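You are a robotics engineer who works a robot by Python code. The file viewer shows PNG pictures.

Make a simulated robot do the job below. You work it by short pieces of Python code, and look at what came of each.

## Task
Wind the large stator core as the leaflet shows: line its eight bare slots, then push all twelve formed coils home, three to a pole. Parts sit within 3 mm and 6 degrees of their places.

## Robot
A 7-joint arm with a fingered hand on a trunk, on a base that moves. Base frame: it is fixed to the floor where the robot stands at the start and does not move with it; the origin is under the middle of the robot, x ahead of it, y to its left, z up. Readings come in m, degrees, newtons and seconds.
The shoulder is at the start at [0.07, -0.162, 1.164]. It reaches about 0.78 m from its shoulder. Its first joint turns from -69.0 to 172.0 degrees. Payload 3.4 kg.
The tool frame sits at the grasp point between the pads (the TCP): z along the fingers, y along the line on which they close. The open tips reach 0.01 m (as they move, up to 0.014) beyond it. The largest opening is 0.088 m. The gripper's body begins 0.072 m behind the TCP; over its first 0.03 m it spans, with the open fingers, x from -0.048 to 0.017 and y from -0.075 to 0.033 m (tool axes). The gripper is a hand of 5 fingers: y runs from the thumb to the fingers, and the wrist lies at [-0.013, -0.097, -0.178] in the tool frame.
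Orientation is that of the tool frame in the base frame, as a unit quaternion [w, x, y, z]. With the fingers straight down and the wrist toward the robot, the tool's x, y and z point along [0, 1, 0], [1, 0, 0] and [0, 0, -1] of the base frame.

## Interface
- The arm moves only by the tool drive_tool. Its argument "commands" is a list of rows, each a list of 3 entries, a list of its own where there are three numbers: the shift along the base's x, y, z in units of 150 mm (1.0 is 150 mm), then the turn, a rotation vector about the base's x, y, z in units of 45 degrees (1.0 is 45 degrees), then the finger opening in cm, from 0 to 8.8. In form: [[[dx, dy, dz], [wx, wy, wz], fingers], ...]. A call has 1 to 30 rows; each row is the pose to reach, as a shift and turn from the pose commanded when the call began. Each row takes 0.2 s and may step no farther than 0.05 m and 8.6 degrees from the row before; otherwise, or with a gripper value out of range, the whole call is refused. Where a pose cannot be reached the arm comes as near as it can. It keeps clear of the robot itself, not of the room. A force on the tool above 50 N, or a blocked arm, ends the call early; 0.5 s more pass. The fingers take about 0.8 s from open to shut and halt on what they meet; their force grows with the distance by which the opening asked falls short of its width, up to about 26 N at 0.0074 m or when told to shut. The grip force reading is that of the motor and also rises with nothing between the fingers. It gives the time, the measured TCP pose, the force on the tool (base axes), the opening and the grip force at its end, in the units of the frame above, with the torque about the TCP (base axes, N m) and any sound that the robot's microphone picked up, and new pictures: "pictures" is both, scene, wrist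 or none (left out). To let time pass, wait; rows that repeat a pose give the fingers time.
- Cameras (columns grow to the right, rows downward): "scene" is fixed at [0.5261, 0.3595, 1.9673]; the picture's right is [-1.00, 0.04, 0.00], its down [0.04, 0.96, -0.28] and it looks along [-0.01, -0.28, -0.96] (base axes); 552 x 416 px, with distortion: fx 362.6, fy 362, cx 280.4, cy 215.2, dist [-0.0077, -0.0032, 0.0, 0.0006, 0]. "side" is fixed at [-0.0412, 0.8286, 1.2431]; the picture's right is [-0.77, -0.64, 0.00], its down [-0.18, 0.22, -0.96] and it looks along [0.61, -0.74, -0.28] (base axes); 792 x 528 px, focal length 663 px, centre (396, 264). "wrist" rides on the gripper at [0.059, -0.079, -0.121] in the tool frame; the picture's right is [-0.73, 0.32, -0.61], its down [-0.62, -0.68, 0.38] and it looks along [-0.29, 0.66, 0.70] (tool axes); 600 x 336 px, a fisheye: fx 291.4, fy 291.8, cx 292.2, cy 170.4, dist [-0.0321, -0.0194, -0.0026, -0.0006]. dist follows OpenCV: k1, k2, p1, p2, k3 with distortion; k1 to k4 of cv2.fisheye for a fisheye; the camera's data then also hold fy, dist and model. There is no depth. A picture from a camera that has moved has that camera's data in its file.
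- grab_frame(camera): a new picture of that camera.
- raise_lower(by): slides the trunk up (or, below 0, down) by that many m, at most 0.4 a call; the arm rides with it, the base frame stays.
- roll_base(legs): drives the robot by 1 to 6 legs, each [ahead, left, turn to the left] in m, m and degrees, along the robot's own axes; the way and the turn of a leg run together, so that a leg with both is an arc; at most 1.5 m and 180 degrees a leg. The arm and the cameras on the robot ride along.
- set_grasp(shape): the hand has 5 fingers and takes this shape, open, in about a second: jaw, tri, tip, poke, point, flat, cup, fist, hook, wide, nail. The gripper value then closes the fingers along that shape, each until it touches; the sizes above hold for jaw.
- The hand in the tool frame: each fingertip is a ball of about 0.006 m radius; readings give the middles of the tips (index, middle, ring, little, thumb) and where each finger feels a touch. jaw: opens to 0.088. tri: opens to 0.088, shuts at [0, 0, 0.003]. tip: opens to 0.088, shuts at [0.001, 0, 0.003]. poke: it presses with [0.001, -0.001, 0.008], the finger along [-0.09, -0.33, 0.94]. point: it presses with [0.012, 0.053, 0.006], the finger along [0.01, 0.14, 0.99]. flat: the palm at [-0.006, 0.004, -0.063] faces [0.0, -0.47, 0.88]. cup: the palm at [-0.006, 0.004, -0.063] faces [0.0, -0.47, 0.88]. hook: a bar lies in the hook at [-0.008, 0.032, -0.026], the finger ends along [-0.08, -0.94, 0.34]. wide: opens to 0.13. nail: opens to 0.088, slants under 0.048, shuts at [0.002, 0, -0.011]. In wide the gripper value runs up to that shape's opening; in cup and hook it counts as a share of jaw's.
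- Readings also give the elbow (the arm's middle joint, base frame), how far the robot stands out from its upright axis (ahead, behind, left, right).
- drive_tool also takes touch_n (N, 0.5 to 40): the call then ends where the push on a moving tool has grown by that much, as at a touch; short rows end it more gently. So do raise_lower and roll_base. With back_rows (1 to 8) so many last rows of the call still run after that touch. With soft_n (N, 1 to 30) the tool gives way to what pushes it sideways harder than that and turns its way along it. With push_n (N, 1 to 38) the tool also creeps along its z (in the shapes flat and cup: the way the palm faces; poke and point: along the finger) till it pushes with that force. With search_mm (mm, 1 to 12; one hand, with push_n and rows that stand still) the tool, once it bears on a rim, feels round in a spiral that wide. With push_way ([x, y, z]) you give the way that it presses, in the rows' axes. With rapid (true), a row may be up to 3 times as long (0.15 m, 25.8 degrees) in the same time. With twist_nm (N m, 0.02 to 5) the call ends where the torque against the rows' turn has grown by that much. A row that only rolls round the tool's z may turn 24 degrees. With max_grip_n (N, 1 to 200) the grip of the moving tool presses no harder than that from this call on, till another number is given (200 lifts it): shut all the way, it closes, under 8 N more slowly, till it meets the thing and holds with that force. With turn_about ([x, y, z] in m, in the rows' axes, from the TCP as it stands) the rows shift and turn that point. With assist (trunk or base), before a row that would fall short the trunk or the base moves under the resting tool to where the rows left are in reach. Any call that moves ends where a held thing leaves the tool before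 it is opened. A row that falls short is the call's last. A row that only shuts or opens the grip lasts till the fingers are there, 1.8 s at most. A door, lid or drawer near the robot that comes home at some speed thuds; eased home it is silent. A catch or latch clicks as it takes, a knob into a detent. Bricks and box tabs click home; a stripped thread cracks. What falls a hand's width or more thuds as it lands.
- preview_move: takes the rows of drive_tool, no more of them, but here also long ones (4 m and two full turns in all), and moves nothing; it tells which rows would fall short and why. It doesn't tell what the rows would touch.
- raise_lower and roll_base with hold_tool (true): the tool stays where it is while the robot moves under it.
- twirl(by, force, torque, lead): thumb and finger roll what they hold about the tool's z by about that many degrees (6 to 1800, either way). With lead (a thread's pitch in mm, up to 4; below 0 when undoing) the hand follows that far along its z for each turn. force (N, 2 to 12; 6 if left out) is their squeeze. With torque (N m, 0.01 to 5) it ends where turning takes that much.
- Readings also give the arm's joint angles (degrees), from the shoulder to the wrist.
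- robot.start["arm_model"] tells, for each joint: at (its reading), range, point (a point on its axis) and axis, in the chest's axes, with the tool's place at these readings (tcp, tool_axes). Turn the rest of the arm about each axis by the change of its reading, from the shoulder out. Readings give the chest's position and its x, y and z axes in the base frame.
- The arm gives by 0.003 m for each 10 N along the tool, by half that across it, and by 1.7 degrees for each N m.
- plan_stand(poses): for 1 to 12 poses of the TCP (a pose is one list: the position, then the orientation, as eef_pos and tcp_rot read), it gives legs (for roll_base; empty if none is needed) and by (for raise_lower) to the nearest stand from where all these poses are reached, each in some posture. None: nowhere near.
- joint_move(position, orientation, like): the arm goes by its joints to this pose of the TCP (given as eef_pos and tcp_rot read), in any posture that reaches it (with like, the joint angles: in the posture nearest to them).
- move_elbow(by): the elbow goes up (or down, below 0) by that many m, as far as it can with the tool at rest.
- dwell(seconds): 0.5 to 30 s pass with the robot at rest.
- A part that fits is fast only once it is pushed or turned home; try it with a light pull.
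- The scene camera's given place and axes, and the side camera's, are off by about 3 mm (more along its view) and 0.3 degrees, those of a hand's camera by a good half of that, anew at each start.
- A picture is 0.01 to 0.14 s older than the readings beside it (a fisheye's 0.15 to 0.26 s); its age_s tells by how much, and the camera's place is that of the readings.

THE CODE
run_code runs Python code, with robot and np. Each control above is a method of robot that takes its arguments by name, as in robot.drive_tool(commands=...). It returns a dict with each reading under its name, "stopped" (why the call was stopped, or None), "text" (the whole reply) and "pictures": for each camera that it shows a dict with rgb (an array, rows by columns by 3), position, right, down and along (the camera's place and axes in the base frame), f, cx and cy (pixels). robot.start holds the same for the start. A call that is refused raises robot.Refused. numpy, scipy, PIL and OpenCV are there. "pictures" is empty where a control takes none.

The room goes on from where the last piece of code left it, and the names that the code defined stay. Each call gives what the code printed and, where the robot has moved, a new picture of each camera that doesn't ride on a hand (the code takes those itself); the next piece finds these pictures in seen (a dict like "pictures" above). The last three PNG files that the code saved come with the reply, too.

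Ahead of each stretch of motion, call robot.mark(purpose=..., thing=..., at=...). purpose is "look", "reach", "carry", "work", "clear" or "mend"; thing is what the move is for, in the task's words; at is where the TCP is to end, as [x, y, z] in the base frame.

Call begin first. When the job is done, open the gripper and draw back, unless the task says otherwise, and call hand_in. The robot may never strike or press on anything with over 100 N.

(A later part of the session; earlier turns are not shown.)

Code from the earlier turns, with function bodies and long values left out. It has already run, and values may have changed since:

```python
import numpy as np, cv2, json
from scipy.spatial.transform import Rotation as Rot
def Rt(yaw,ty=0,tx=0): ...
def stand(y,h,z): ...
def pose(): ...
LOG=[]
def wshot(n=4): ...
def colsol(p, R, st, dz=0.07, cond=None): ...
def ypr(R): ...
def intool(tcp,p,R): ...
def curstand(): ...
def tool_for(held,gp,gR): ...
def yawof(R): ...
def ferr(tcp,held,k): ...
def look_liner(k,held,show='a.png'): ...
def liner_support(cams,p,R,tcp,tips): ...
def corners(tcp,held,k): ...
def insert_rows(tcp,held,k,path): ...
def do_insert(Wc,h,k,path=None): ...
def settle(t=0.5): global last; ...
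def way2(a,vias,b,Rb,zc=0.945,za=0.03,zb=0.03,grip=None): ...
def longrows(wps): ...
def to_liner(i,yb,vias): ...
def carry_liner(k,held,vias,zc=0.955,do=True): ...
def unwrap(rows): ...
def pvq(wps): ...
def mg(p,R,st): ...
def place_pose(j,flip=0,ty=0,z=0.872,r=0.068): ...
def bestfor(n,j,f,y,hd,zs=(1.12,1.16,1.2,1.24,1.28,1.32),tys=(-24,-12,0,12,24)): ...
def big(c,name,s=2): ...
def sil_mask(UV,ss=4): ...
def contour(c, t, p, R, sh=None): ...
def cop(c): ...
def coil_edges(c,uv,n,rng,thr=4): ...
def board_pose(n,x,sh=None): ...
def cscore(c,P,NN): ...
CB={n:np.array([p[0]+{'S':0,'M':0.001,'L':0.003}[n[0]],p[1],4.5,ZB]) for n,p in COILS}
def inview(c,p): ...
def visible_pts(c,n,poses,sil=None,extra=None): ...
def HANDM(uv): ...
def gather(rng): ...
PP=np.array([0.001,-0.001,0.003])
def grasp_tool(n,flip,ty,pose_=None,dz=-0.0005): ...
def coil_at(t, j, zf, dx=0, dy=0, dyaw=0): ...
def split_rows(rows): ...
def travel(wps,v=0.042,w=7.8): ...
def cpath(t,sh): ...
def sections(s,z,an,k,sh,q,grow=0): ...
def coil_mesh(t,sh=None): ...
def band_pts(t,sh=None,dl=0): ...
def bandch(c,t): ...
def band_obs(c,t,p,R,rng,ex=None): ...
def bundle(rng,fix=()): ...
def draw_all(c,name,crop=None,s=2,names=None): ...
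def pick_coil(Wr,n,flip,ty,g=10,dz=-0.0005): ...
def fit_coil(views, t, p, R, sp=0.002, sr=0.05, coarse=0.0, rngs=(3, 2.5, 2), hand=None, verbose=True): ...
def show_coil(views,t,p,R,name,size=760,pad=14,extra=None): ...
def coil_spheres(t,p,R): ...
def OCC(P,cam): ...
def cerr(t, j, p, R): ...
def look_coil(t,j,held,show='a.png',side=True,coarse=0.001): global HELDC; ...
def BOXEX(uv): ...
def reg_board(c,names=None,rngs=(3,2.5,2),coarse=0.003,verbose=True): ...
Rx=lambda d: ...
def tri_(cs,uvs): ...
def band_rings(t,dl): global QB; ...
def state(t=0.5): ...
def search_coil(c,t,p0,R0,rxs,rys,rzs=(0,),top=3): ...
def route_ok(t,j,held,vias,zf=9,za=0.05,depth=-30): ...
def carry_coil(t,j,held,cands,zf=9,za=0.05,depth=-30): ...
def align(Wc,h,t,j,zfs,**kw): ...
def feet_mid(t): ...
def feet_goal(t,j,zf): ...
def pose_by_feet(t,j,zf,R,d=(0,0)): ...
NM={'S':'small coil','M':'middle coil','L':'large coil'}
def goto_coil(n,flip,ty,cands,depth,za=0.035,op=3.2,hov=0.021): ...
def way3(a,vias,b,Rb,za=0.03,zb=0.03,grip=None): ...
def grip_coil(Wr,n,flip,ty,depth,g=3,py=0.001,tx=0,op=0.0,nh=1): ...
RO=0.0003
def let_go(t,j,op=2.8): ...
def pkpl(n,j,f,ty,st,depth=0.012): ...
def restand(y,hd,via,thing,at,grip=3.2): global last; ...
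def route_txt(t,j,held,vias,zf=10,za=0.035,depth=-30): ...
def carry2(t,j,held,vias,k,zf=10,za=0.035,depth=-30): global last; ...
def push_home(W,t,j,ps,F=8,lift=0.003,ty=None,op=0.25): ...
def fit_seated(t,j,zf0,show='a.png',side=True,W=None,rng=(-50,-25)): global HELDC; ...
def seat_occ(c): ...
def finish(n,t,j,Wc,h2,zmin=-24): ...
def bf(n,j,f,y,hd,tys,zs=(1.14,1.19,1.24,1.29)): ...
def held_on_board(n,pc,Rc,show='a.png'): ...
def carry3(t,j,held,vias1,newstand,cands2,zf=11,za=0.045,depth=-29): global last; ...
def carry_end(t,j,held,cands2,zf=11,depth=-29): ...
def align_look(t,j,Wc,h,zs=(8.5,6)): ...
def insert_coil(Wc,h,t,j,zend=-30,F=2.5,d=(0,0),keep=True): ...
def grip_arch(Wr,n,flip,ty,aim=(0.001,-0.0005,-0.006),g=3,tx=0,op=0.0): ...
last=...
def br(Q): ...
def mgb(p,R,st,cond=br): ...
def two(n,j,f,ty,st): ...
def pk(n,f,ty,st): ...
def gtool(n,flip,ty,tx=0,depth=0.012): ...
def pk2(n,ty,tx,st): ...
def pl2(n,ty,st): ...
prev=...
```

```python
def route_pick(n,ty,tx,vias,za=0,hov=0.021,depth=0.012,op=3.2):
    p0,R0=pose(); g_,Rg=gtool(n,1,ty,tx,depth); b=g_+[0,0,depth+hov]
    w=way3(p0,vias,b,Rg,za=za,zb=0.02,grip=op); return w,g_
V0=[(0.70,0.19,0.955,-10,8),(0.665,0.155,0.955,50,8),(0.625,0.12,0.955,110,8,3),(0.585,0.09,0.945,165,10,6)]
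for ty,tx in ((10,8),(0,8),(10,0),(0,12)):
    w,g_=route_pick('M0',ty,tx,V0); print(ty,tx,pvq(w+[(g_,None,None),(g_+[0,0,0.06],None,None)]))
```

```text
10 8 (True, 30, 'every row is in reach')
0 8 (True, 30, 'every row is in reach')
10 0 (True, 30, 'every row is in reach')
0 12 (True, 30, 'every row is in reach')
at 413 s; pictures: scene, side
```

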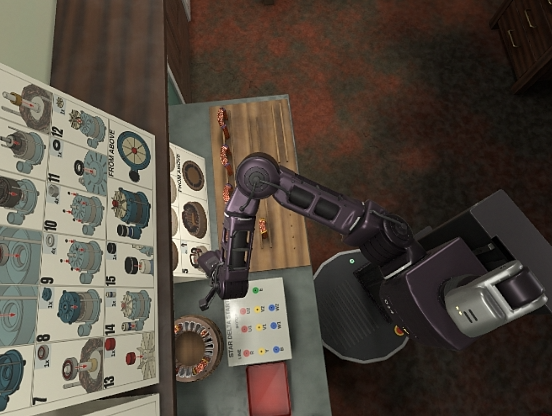

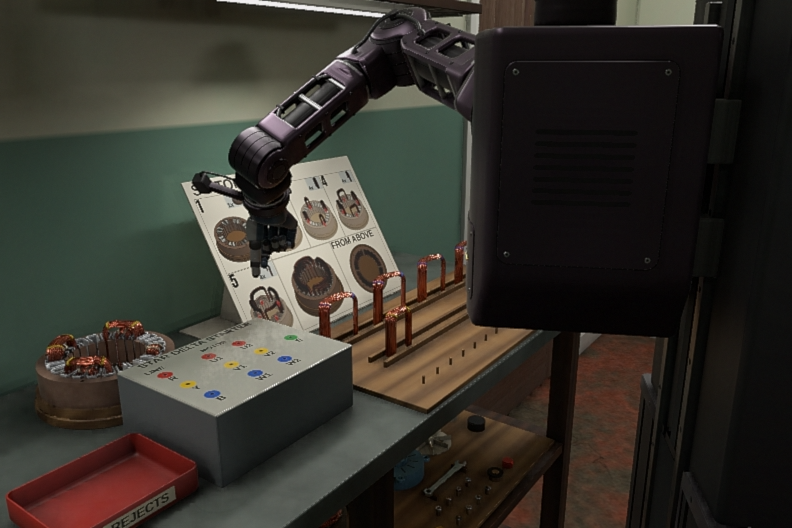

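```python
def goto2(n,ty,tx,vias,za=0):
    w,g_=route_pick(n,ty,tx,vias,za=za); ok,n_,t_=pvq(w+[(g_,None,None),(g_+[0,0,0.06],None,None)]); print(n_,t_[:150])
    if not ok: return None
    robot.mark(purpose='reach',thing=NM[n[0]],at=[float(v) for v in g_])
    if not travel(w): return None
    settle(0.6); W=wshot(6)
    try: W=reg_board(W)
    except Exception as e: print('reg_board',e)
    p,R=fit_coil([W],n[0],*board_pose(n,CB[n]),sp=0.001,sr=0.012); show_coil([W],n[0],p,R,'a.png',pad=30)
    print('was',np.round(CB[n],4)); yw=np.degrees(np.arctan2(R[1,0],R[0,0])); CB[n][:3]=[p[0],p[1],yw]; print(np.round(p,4),np.round(ypr(R),1)); return W
V0=[(0.70,0.19,0.955,-10,8),(0.665,0.155,0.955,50,8),(0.625,0.12,0.955,110,8,2),(0.585,0.09,0.945,165,8,4)]
Wr=goto2('M0',8,5,V0)
```

```text
30 every row is in reach
17 every row is in reach
t 417.2 pos [0.6507 0.1423 0.9563] yaw 71.3 F [-0.2, -0.3, 0.1] T [0.01, 0.03, 0.0] w 0.0312 ff 0.1 stop None
    joints allow a turn about the tool's z of: [90.0, -40.0]
    [120.3, 102.2, -126.6, 103.0, 112.9, -61.7, -44.4] [0.4234, -0.0768, 1.1603]
17 every row is in reach
t 423.5 pos [0.5708 0.0782 0.9036] yaw -176.0 F [-1.0, 0.7, -0.8] T [0.03, 0.0, 0.02] w 0.0312 ff 0.0 stop None
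    joints allow a turn about the tool's z of: [170.0, -20.0]
    [106.1, 78.4, -147.8, 101.4, 104.0, -76.1, -136.8] [0.5123, -0.0166, 1.2634]
board reg [-1.7 -1.3  1.4] [ 0.18 -0.1  -0.1 ] 196 0.34
coil fit [71, 10] res 0.28 moved [-0.1 -0.1 -0.2] [-0.   0.1  0.7]
was [0.5725 0.0781 4.1284 0.8116]
[0.5724 0.0781 0.8766] [ 4.8  0.1 -0. ]
at 424 s; pictures: scene, side, a.png
```

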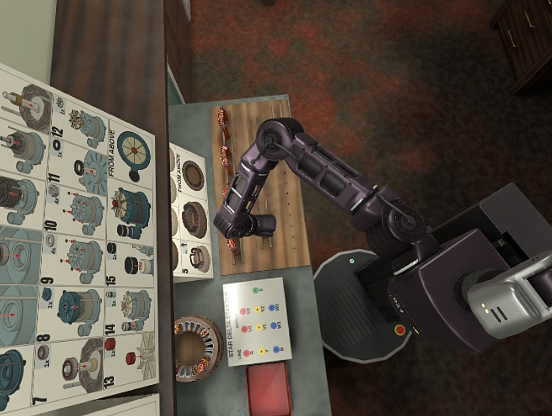

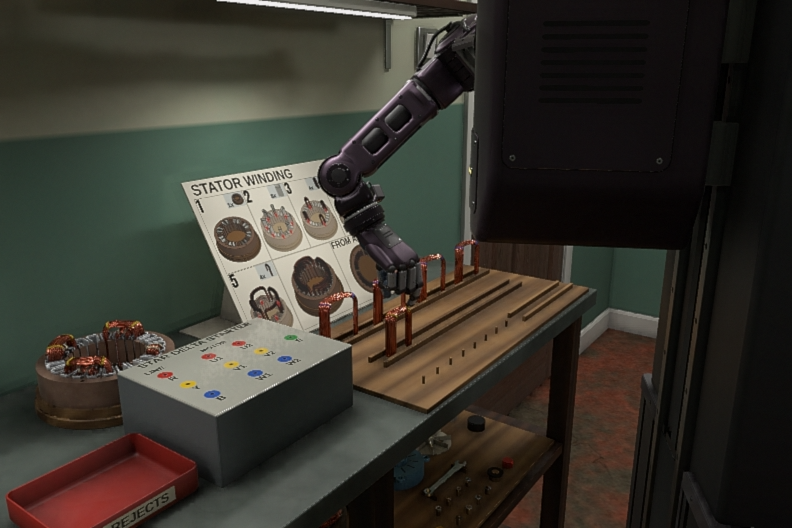

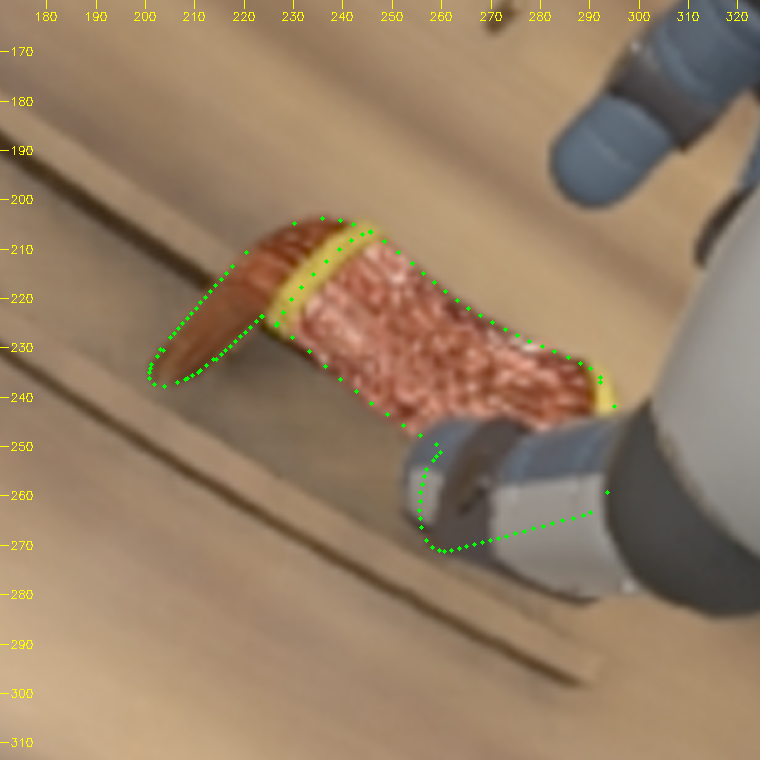

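```python
print(last['chest position'])
T_,J_='M',2
hc=grip_arch(Wr,'M0',1,8,aim=(0.001,-0.0018,-0.0055),tx=5)
print(last['joint angles'])
```

```text
[0.1508, 0.3036, 1.2641]
shift [  2.2   0.9 -34.3] turn [-0.1  0.1  0.9]
6 every row is in reach
t 426.8 pos [0.5737 0.0796 0.8666] yaw -175.3 F [0.7, 0.2, 0.4] T [-0.02, -0.01, 0.02] w 0.0065 ff 3.1 stop None
    mean force: [-0.02, -0.09, -0.09] | touch: [[0.0016, 0.0076, -0.0093], -, -, -, [0.0012, -0.0102, -0.0081]] | joints allow a turn about the tool's z of: [110.0, -60.0]
w 0.0065 ff 3.2 F [-0.01, 0.26, 0.1] tips [0.001, 0.0055, 0.0031] [0.0009, -0.0118, 0.0019] touch [[0.0024, 0.0076, -0.01], None, None, None, [0.001, -0.0107, -0.0078]]
coil fit [69, 9] res 0.28 moved [ 2.6 -0.6  1.2] [ 0.8  0.3 -0.5]
in tool [  3.1  -2.8 -10.7] ypr [4.3 0.3 0.8] rise 1.2
[97.0, 74.1, -145.0, 97.1, 105.6, -70.2, -139.2]
at 428 s; pictures: scene, side, a.png
```

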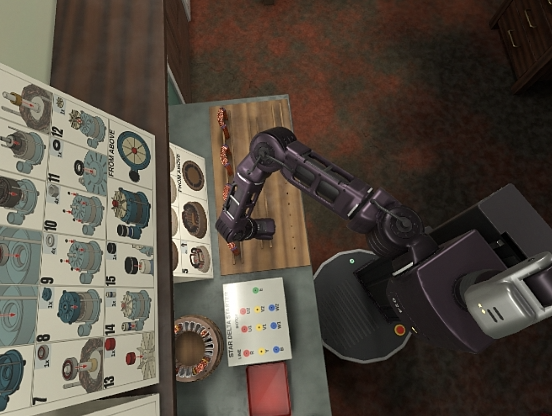

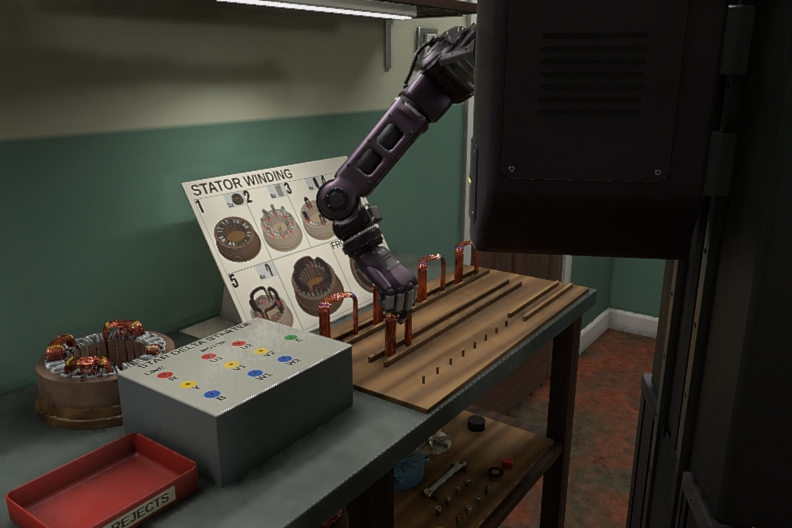

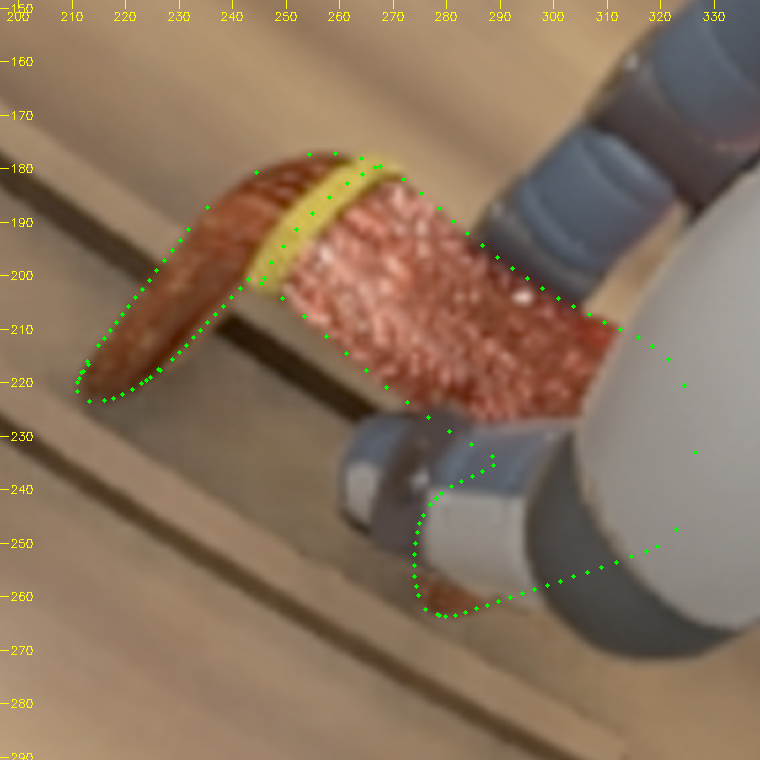

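```python
V1=[(0.585,0.11,0.965,160,8,4),(0.65,0.21,0.98,105,8,2),(0.72,0.33,0.978,56,8)]
if route_ok(T_,J_,hc,V1,zf=13,za=0.045):
    p0,R0=pose(); gp_,gR_=tool_for(hc,*coil_at(T_,J_,13)); e=tool_for(hc,*coil_at(T_,J_,-29))
    robot.mark(purpose='carry',thing=NM[T_],at=[float(v) for v in e[0]])
    w=[(p0+[0,0,0.01],None,None)]+way3(p0,V1,gp_,gR_,za=0.045,zb=0.025)
    if travel(w,v=0.034,w=6.5):
        state(0.8); Wc,Dc,h=look_coil(T_,J_,hc)
```

```text
20 would fall short: row 2, 3, 4, 5 (row 2: joint 3, 6 at its end (1 is at the shoulder); short by 0.015 m and 5.0 degrees; another p
at 428 s; pictures: scene, side
```

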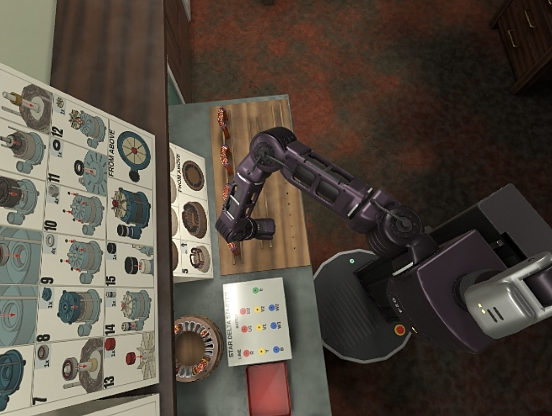

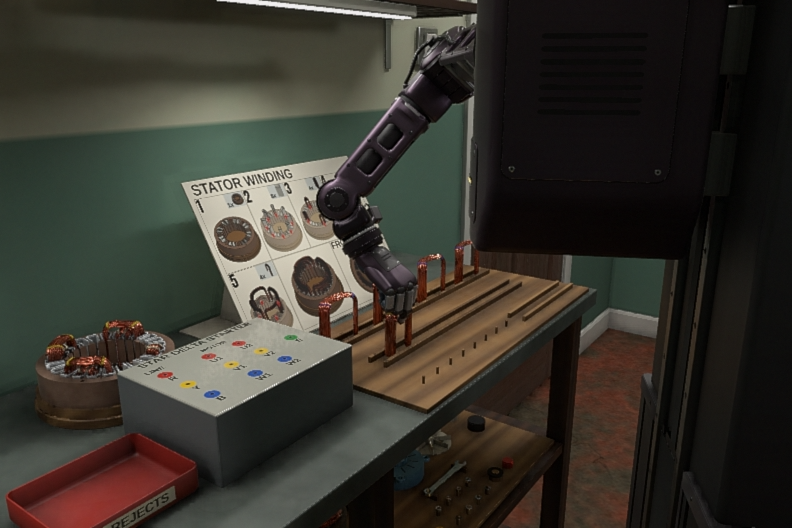

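```python
C=[[(0.573,0.085,0.915,160,8,6),(0.58,0.10,0.935,125,8,4),(0.62,0.16,0.97,95,8,2),(0.67,0.25,0.98,70,8),(0.725,0.34,0.978,50,8)],
   [(0.573,0.085,0.915,160,8,10),(0.58,0.10,0.935,125,8,8),(0.62,0.16,0.97,95,8,4),(0.67,0.25,0.98,70,8),(0.725,0.34,0.978,50,8)],
   [(0.573,0.085,0.91,150,8,8),(0.58,0.10,0.925,110,8,6),(0.62,0.16,0.97,80,8,2),(0.67,0.25,0.98,60,8),(0.725,0.34,0.978,46,8)],
   [(0.575,0.09,0.93,165,8,12),(0.60,0.13,0.96,130,8,12),(0.66,0.22,0.98,90,8,6),(0.725,0.34,0.978,52,8)]]
for v in C: route_ok(T_,J_,hc,v,zf=13,za=0.035)
```

```text
20 every row is in reach
20 every row is in reach
21 every row is in reach
20 every row is in reach
at 428 s; pictures: scene, side
```

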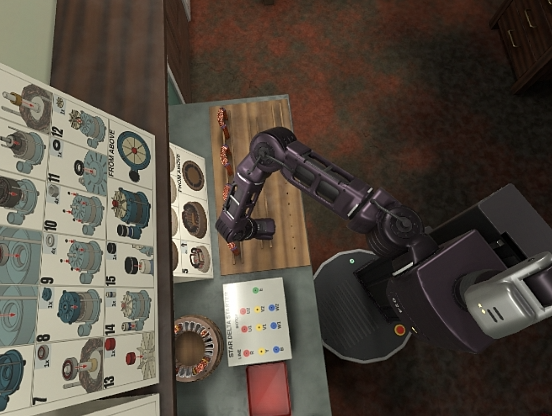

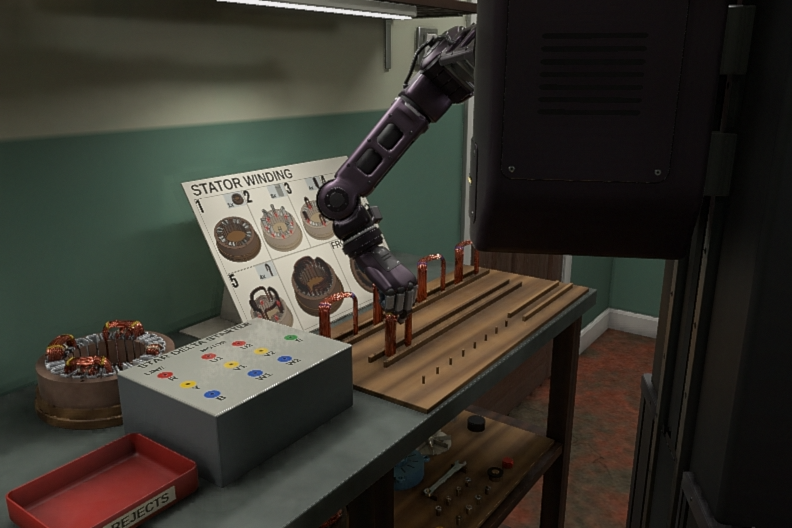

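```python
def carry4(t,j,hc,V,za=0.035,zf=13):
    p0,R0=pose(); gp_,gR_=tool_for(hc,*coil_at(t,j,zf)); e=tool_for(hc,*coil_at(t,j,-29))
    robot.mark(purpose='carry',thing=NM[t],at=[float(v) for v in e[0]])
    w=[(p0+[0,0,0.01],None,None)]+way3(p0,V,gp_,gR_,za=za,zb=0.025)
    if not travel(w,v=0.034,w=6.5): return False
    state(0.8); return True
if carry4(T_,J_,hc,C[0]): Wc,Dc,h=look_coil(T_,J_,hc)
```

```text
13 every row is in reach
t 430.5 pos [0.596  0.1287 0.95  ] yaw 111.3 F [-1.1, 0.0, -0.6] T [-0.03, 0.01, -0.01] w 0.007 ff 3.1 stop None
    touch: [[0.0021, 0.0083, -0.01], -, -, -, [0.0012, -0.01, -0.0081]] | joints allow a turn about the tool's z of: [120.0, -40.0]
    [104.8, 93.2, -128.9, 98.9, 123.0, -67.9, -86.5] [0.4556, -0.0604, 1.2389]
14 every row is in reach
t 433.6 pos [0.756  0.3887 0.9274] yaw 42.3 F [-0.7, -0.1, -1.3] T [0.0, 0.02, -0.04] w 0.007 ff 2.7 stop None
    touch: [[0.0023, 0.0075, -0.0103], -, -, -, [0.0009, -0.0104, -0.0093]] | joints allow a turn about the tool's z of: [0.0, 0.0]
    [91.4, 50.2, -121.8, 83.8, 86.2, -27.2, 29.8] [0.5895, 0.121, 1.2413]
w 0.007 ff 3.2 F [0.04, -0.35, -0.93] tips [0.001, 0.0055, 0.0031] [0.0009, -0.0118, 0.0019] touch [[0.0021, 0.0076, -0.0104], None, None, None, [0.0007, -0.0108, -0.0095]]
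reg [-1.7  0.1 -0.3] [-0.05 -0.36 -0.2 ] 148 46 0.2
coil fit [69, 9, 47] res 0.31 moved [-0.6  0.3 -0.1] [ 1.1 -2.8  0.7]
in tool [  2.7  -2.2 -10.6]
feet [[2.1, 2.8, 10.6], [2.8, 0.8, 11.8]] arch [-0.1  0.3 76.6] ypr [ 0.9 -2.4  1.4]
at 434 s; pictures: scene, side, a.png
```

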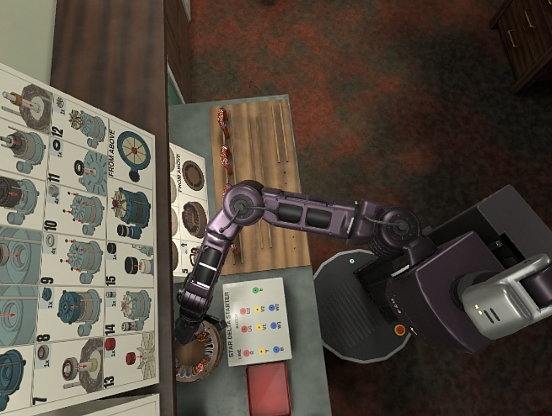

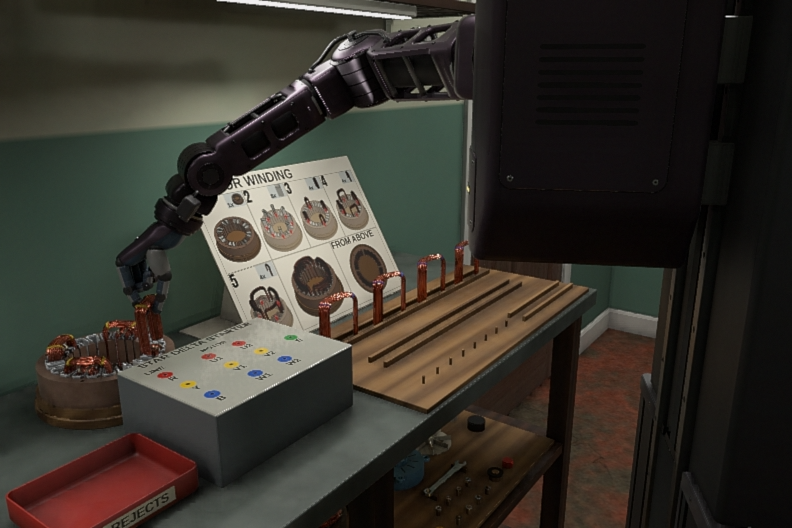

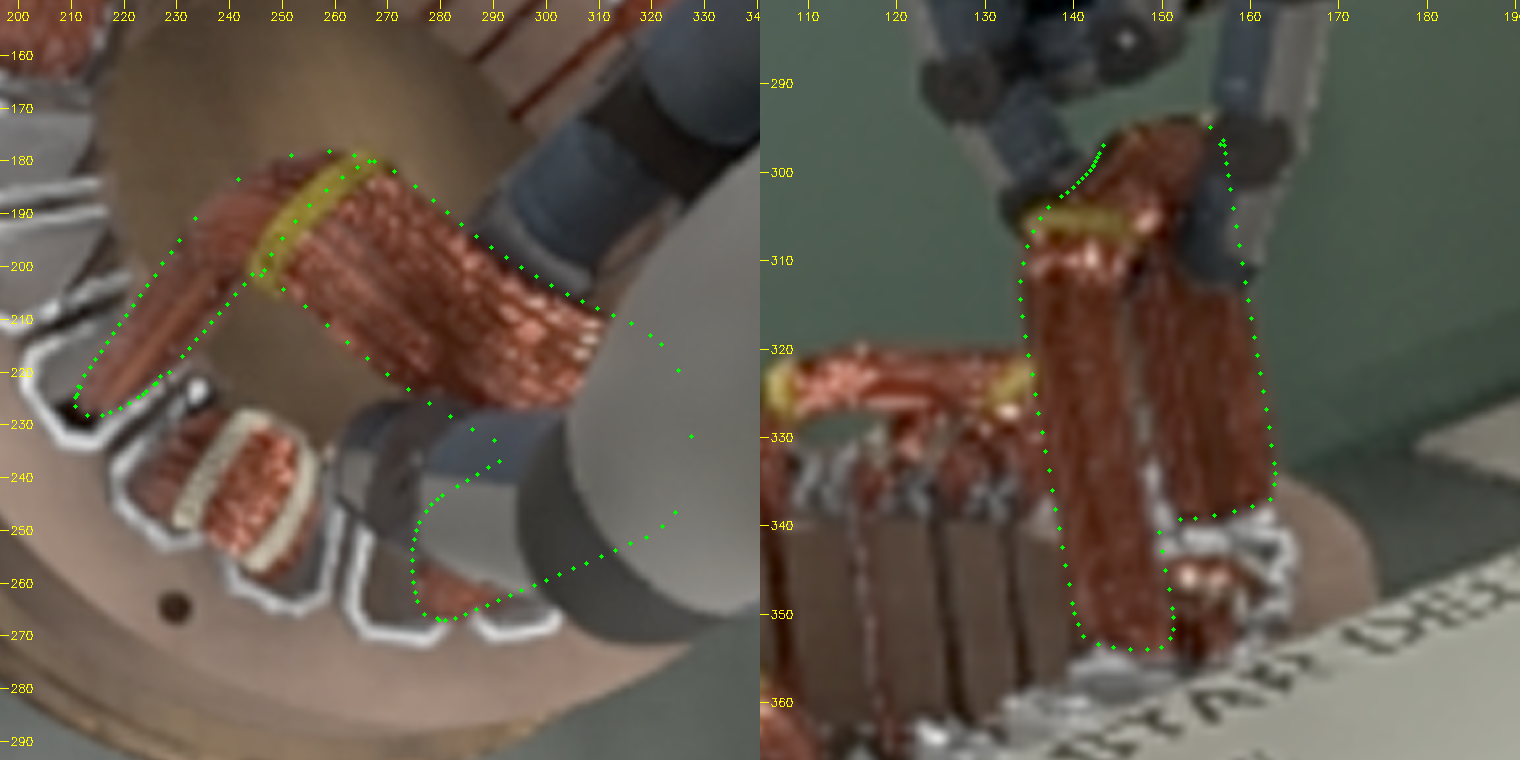

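```python
Wc,Dc,h=align_look(T_,J_,Wc,h,zs=(9,6))
```

```text
4 every row is in reach
t 435.9 pos [0.7531 0.3891 0.9223] yaw 41.2 F [-0.4, -0.8, -1.5] T [-0.01, 0.0, 0.01] w 0.007 ff 3.3 stop None
    touch: [[0.0017, 0.0084, -0.0101], -, -, -, [0.0008, -0.0111, -0.0086]] | joints allow a turn about the tool's z of: [0.0, 0.0]
w 0.007 ff 3.1 F [0.33, -0.32, -1.05] tips [0.001, 0.0055, 0.0031] [0.0009, -0.0118, 0.0019] touch [[0.0019, 0.0078, -0.0102], None, None, None, [0.0014, -0.0109, -0.0086]]
[90.2, 51.4, -121.7, 85.2, 81.9, -23.8, 34.2]
reg [-2.5  1.1  0.1] [-0.29 -0.43 -0.31] 155 45 0.2
coil fit [67, 9, 36] res 0.27 moved [ 0.  -0.1 -0.4] [0.7 0.3 0. ]
in tool [  2.7  -2.2 -10.2]
feet [[1.9, 0.5, 6.4], [1.9, -1.1, 7.2]] arch [ 2.  -1.4 72.1] ypr [-0.3 -0.   1. ]
at 437 s; pictures: scene, side, a.png
```

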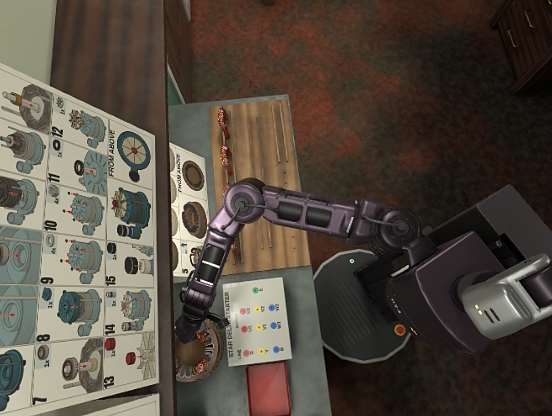

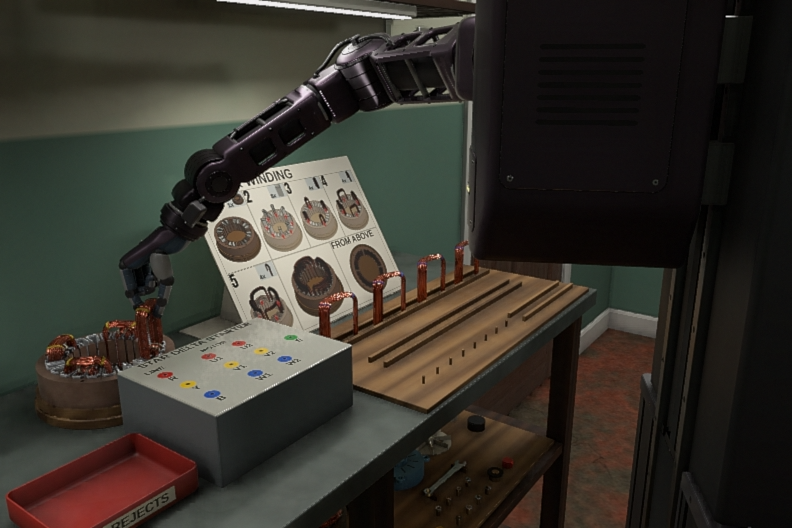

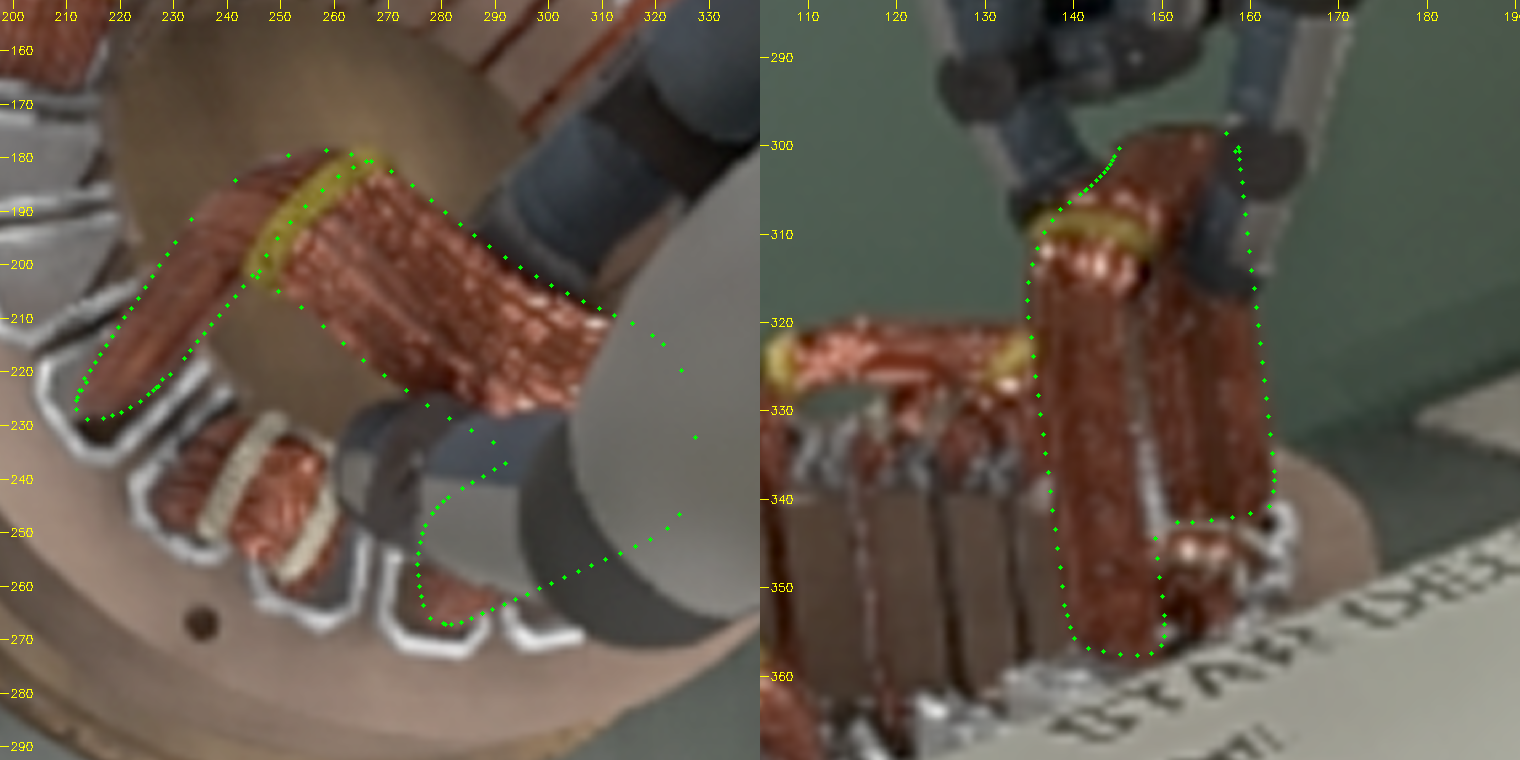

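```python
print(RO)
Wc,Dc,h2=insert_coil(Wc,h,T_,J_,-5)
```

```text
0.0003
7 every row is in reach
t 438.3 pos [0.7542 0.391  0.9108] yaw 41.3 F [0.0, -0.6, -1.5] T [0.0, -0.04, -0.04] w 0.007 ff 2.9 stop None
    touch: [[0.0024, 0.0078, -0.0094], -, -, -, [0.0006, -0.0108, -0.009]] | joints allow a turn about the tool's z of: [0.0, 0.0]
w 0.007 ff 2.6 F [0.0, 0.04, -1.32] tips [0.001, 0.0055, 0.0031] [0.0009, -0.0118, 0.0019] touch [[0.0021, 0.0069, -0.01], None, None, None, [0.0006, -0.0105, -0.0086]]
reg [-0.9  0.5 -0.3] [-0.08 -0.26 -0.17] 151 43 0.2
coil fit [44, 9, 26] res 0.26 moved [-0.2  0.1 -0.4] [-0.7 -1.6  0.3]
in tool [ 2.6 -2.  -9.9]
feet [[1.8, -0.4, -5.5], [0.8, -1.5, -5.9]] arch [ 0.  -0.5 59.7] ypr [ 0.2 -1.2 -0.5]
at 439 s; pictures: scene, side, a.png
```

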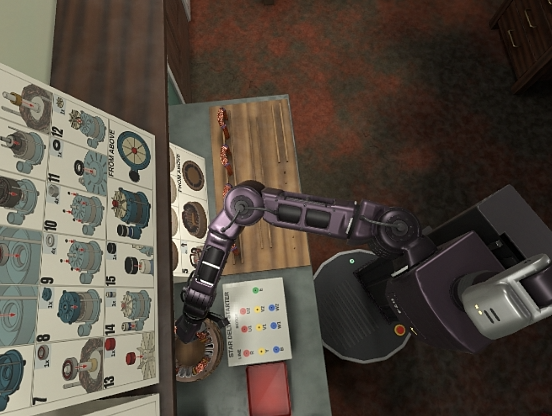

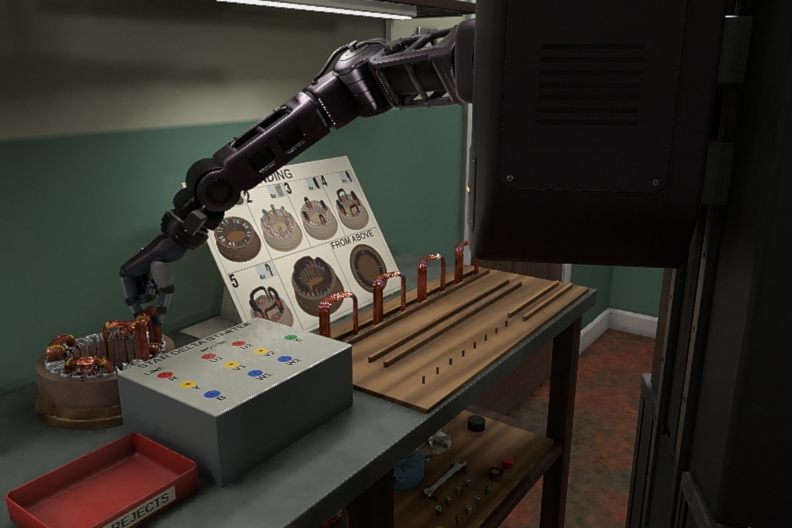

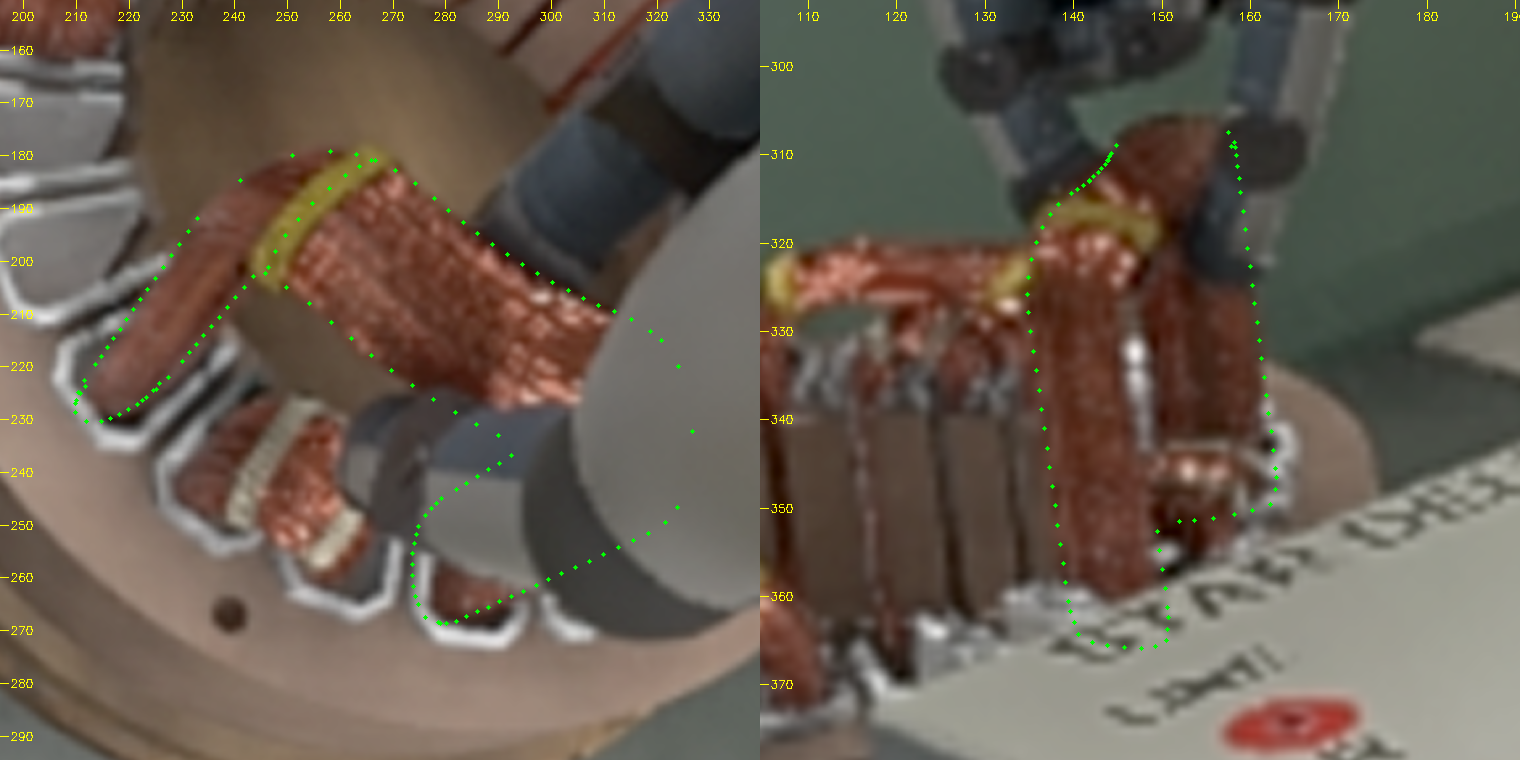

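```python
Wc,Dc,h2=insert_coil(Wc,h2,T_,J_,-28)
print(LOG[-1]['stopped'])
if not LOG[-1]['stopped']:
    finish('M0',T_,J_,Wc,h2,zmin=-22)
print(last['joint angles'],curstand())
```

```text
6 every row is in reach
t 440.5 pos [0.7559 0.3897 0.8891] yaw 41.4 F [-0.3, 0.1, -0.7] T [-0.01, 0.01, -0.03] w 0.007 ff 2.9 stop None
    touch: [[0.0024, 0.008, -0.0105], -, -, -, [0.0006, -0.0101, -0.0091]] | joints allow a turn about the tool's z of: [0.0, 0.0]
w 0.007 ff 2.8 F [0.11, 0.09, -0.94] tips [0.001, 0.0055, 0.0031] [0.0009, -0.0118, 0.0019] touch [[0.002, 0.0081, -0.0097], None, None, None, [0.0012, -0.0104, -0.0087]]
reg [-0.6 -0.   0.6] [-0.02 -0.1  -0.17] 121 38 0.2
coil fit [23, 9, 10] res 0.32 moved [ 0.5 -0.2  0.9] [-1.2 -1.   1. ]
in tool [  2.9  -2.5 -10.8]
feet [[3.0, 0.3, -25.9], [1.4, -1.5, -27.0]] arch [ 0.5  0.6 38.9] ypr [ 1.3 -1.6 -1.2]
None
t 442.4 pos [0.7558 0.3894 0.8895] yaw 41.4 F [-0.2, 0.7, 0.1] T [0.0, 0.04, -0.01] w 0.0315 ff 0.1 stop None
    mean force: [-0.08, -0.05, -0.45] | joints allow a turn about the tool's z of: [0.0, 0.0]
reg [-0.3 -0.1  0.6] [-0.   -0.01 -0.18] 111 40 0.19
band scan -47.0
coil fit [20, 9, 27] res 0.18 moved [-0.1  0.7  1.4] [0.8 0.4 3.4]
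feet [[0.5, 1.7, -45.9], [-1.1, 1.9, -45.2]] arch [ 0.2  0.7 19.7] ypr [3.4 0.4 0.8]
3 every row is in reach
t 444.9 pos [0.7544 0.3903 0.8952] yaw 41.4 F [-0.4, 0.4, -0.2] T [0.01, -0.04, -0.03] w 0.0045 ff 9.5 stop None
    joints allow a turn about the tool's z of: [0.0, 0.0]
t 446.1 pos [0.756  0.3891 0.8921] yaw 41.3 F [0.9, -0.1, 2.3] T [-0.01, 0.01, 0.01] w 0.0031 ff 6.9 stop stopped in row 4: the force on the tool changed by as much as was asked; the commanded pose now lies on the row's line, as far along as the tool got
    joints allow a turn about the tool's z of: [0.0, 0.0] | stopped in row 4: the force on the tool changed by as much as was asked; the commanded pose now lies on the row's line, as far along as the tool got
pressed down by 3.1 mm of 3.0 free []
tips at -37.8 (home about -37)
[85.0, 50.2, -120.5, 81.9, 78.4, -19.7, 35.5] (np.float64(0.1506), np.float64(0.305), np.float64(30.2), 1.2495)
at 446 s; pictures: scene, side, a.png, b.png
```

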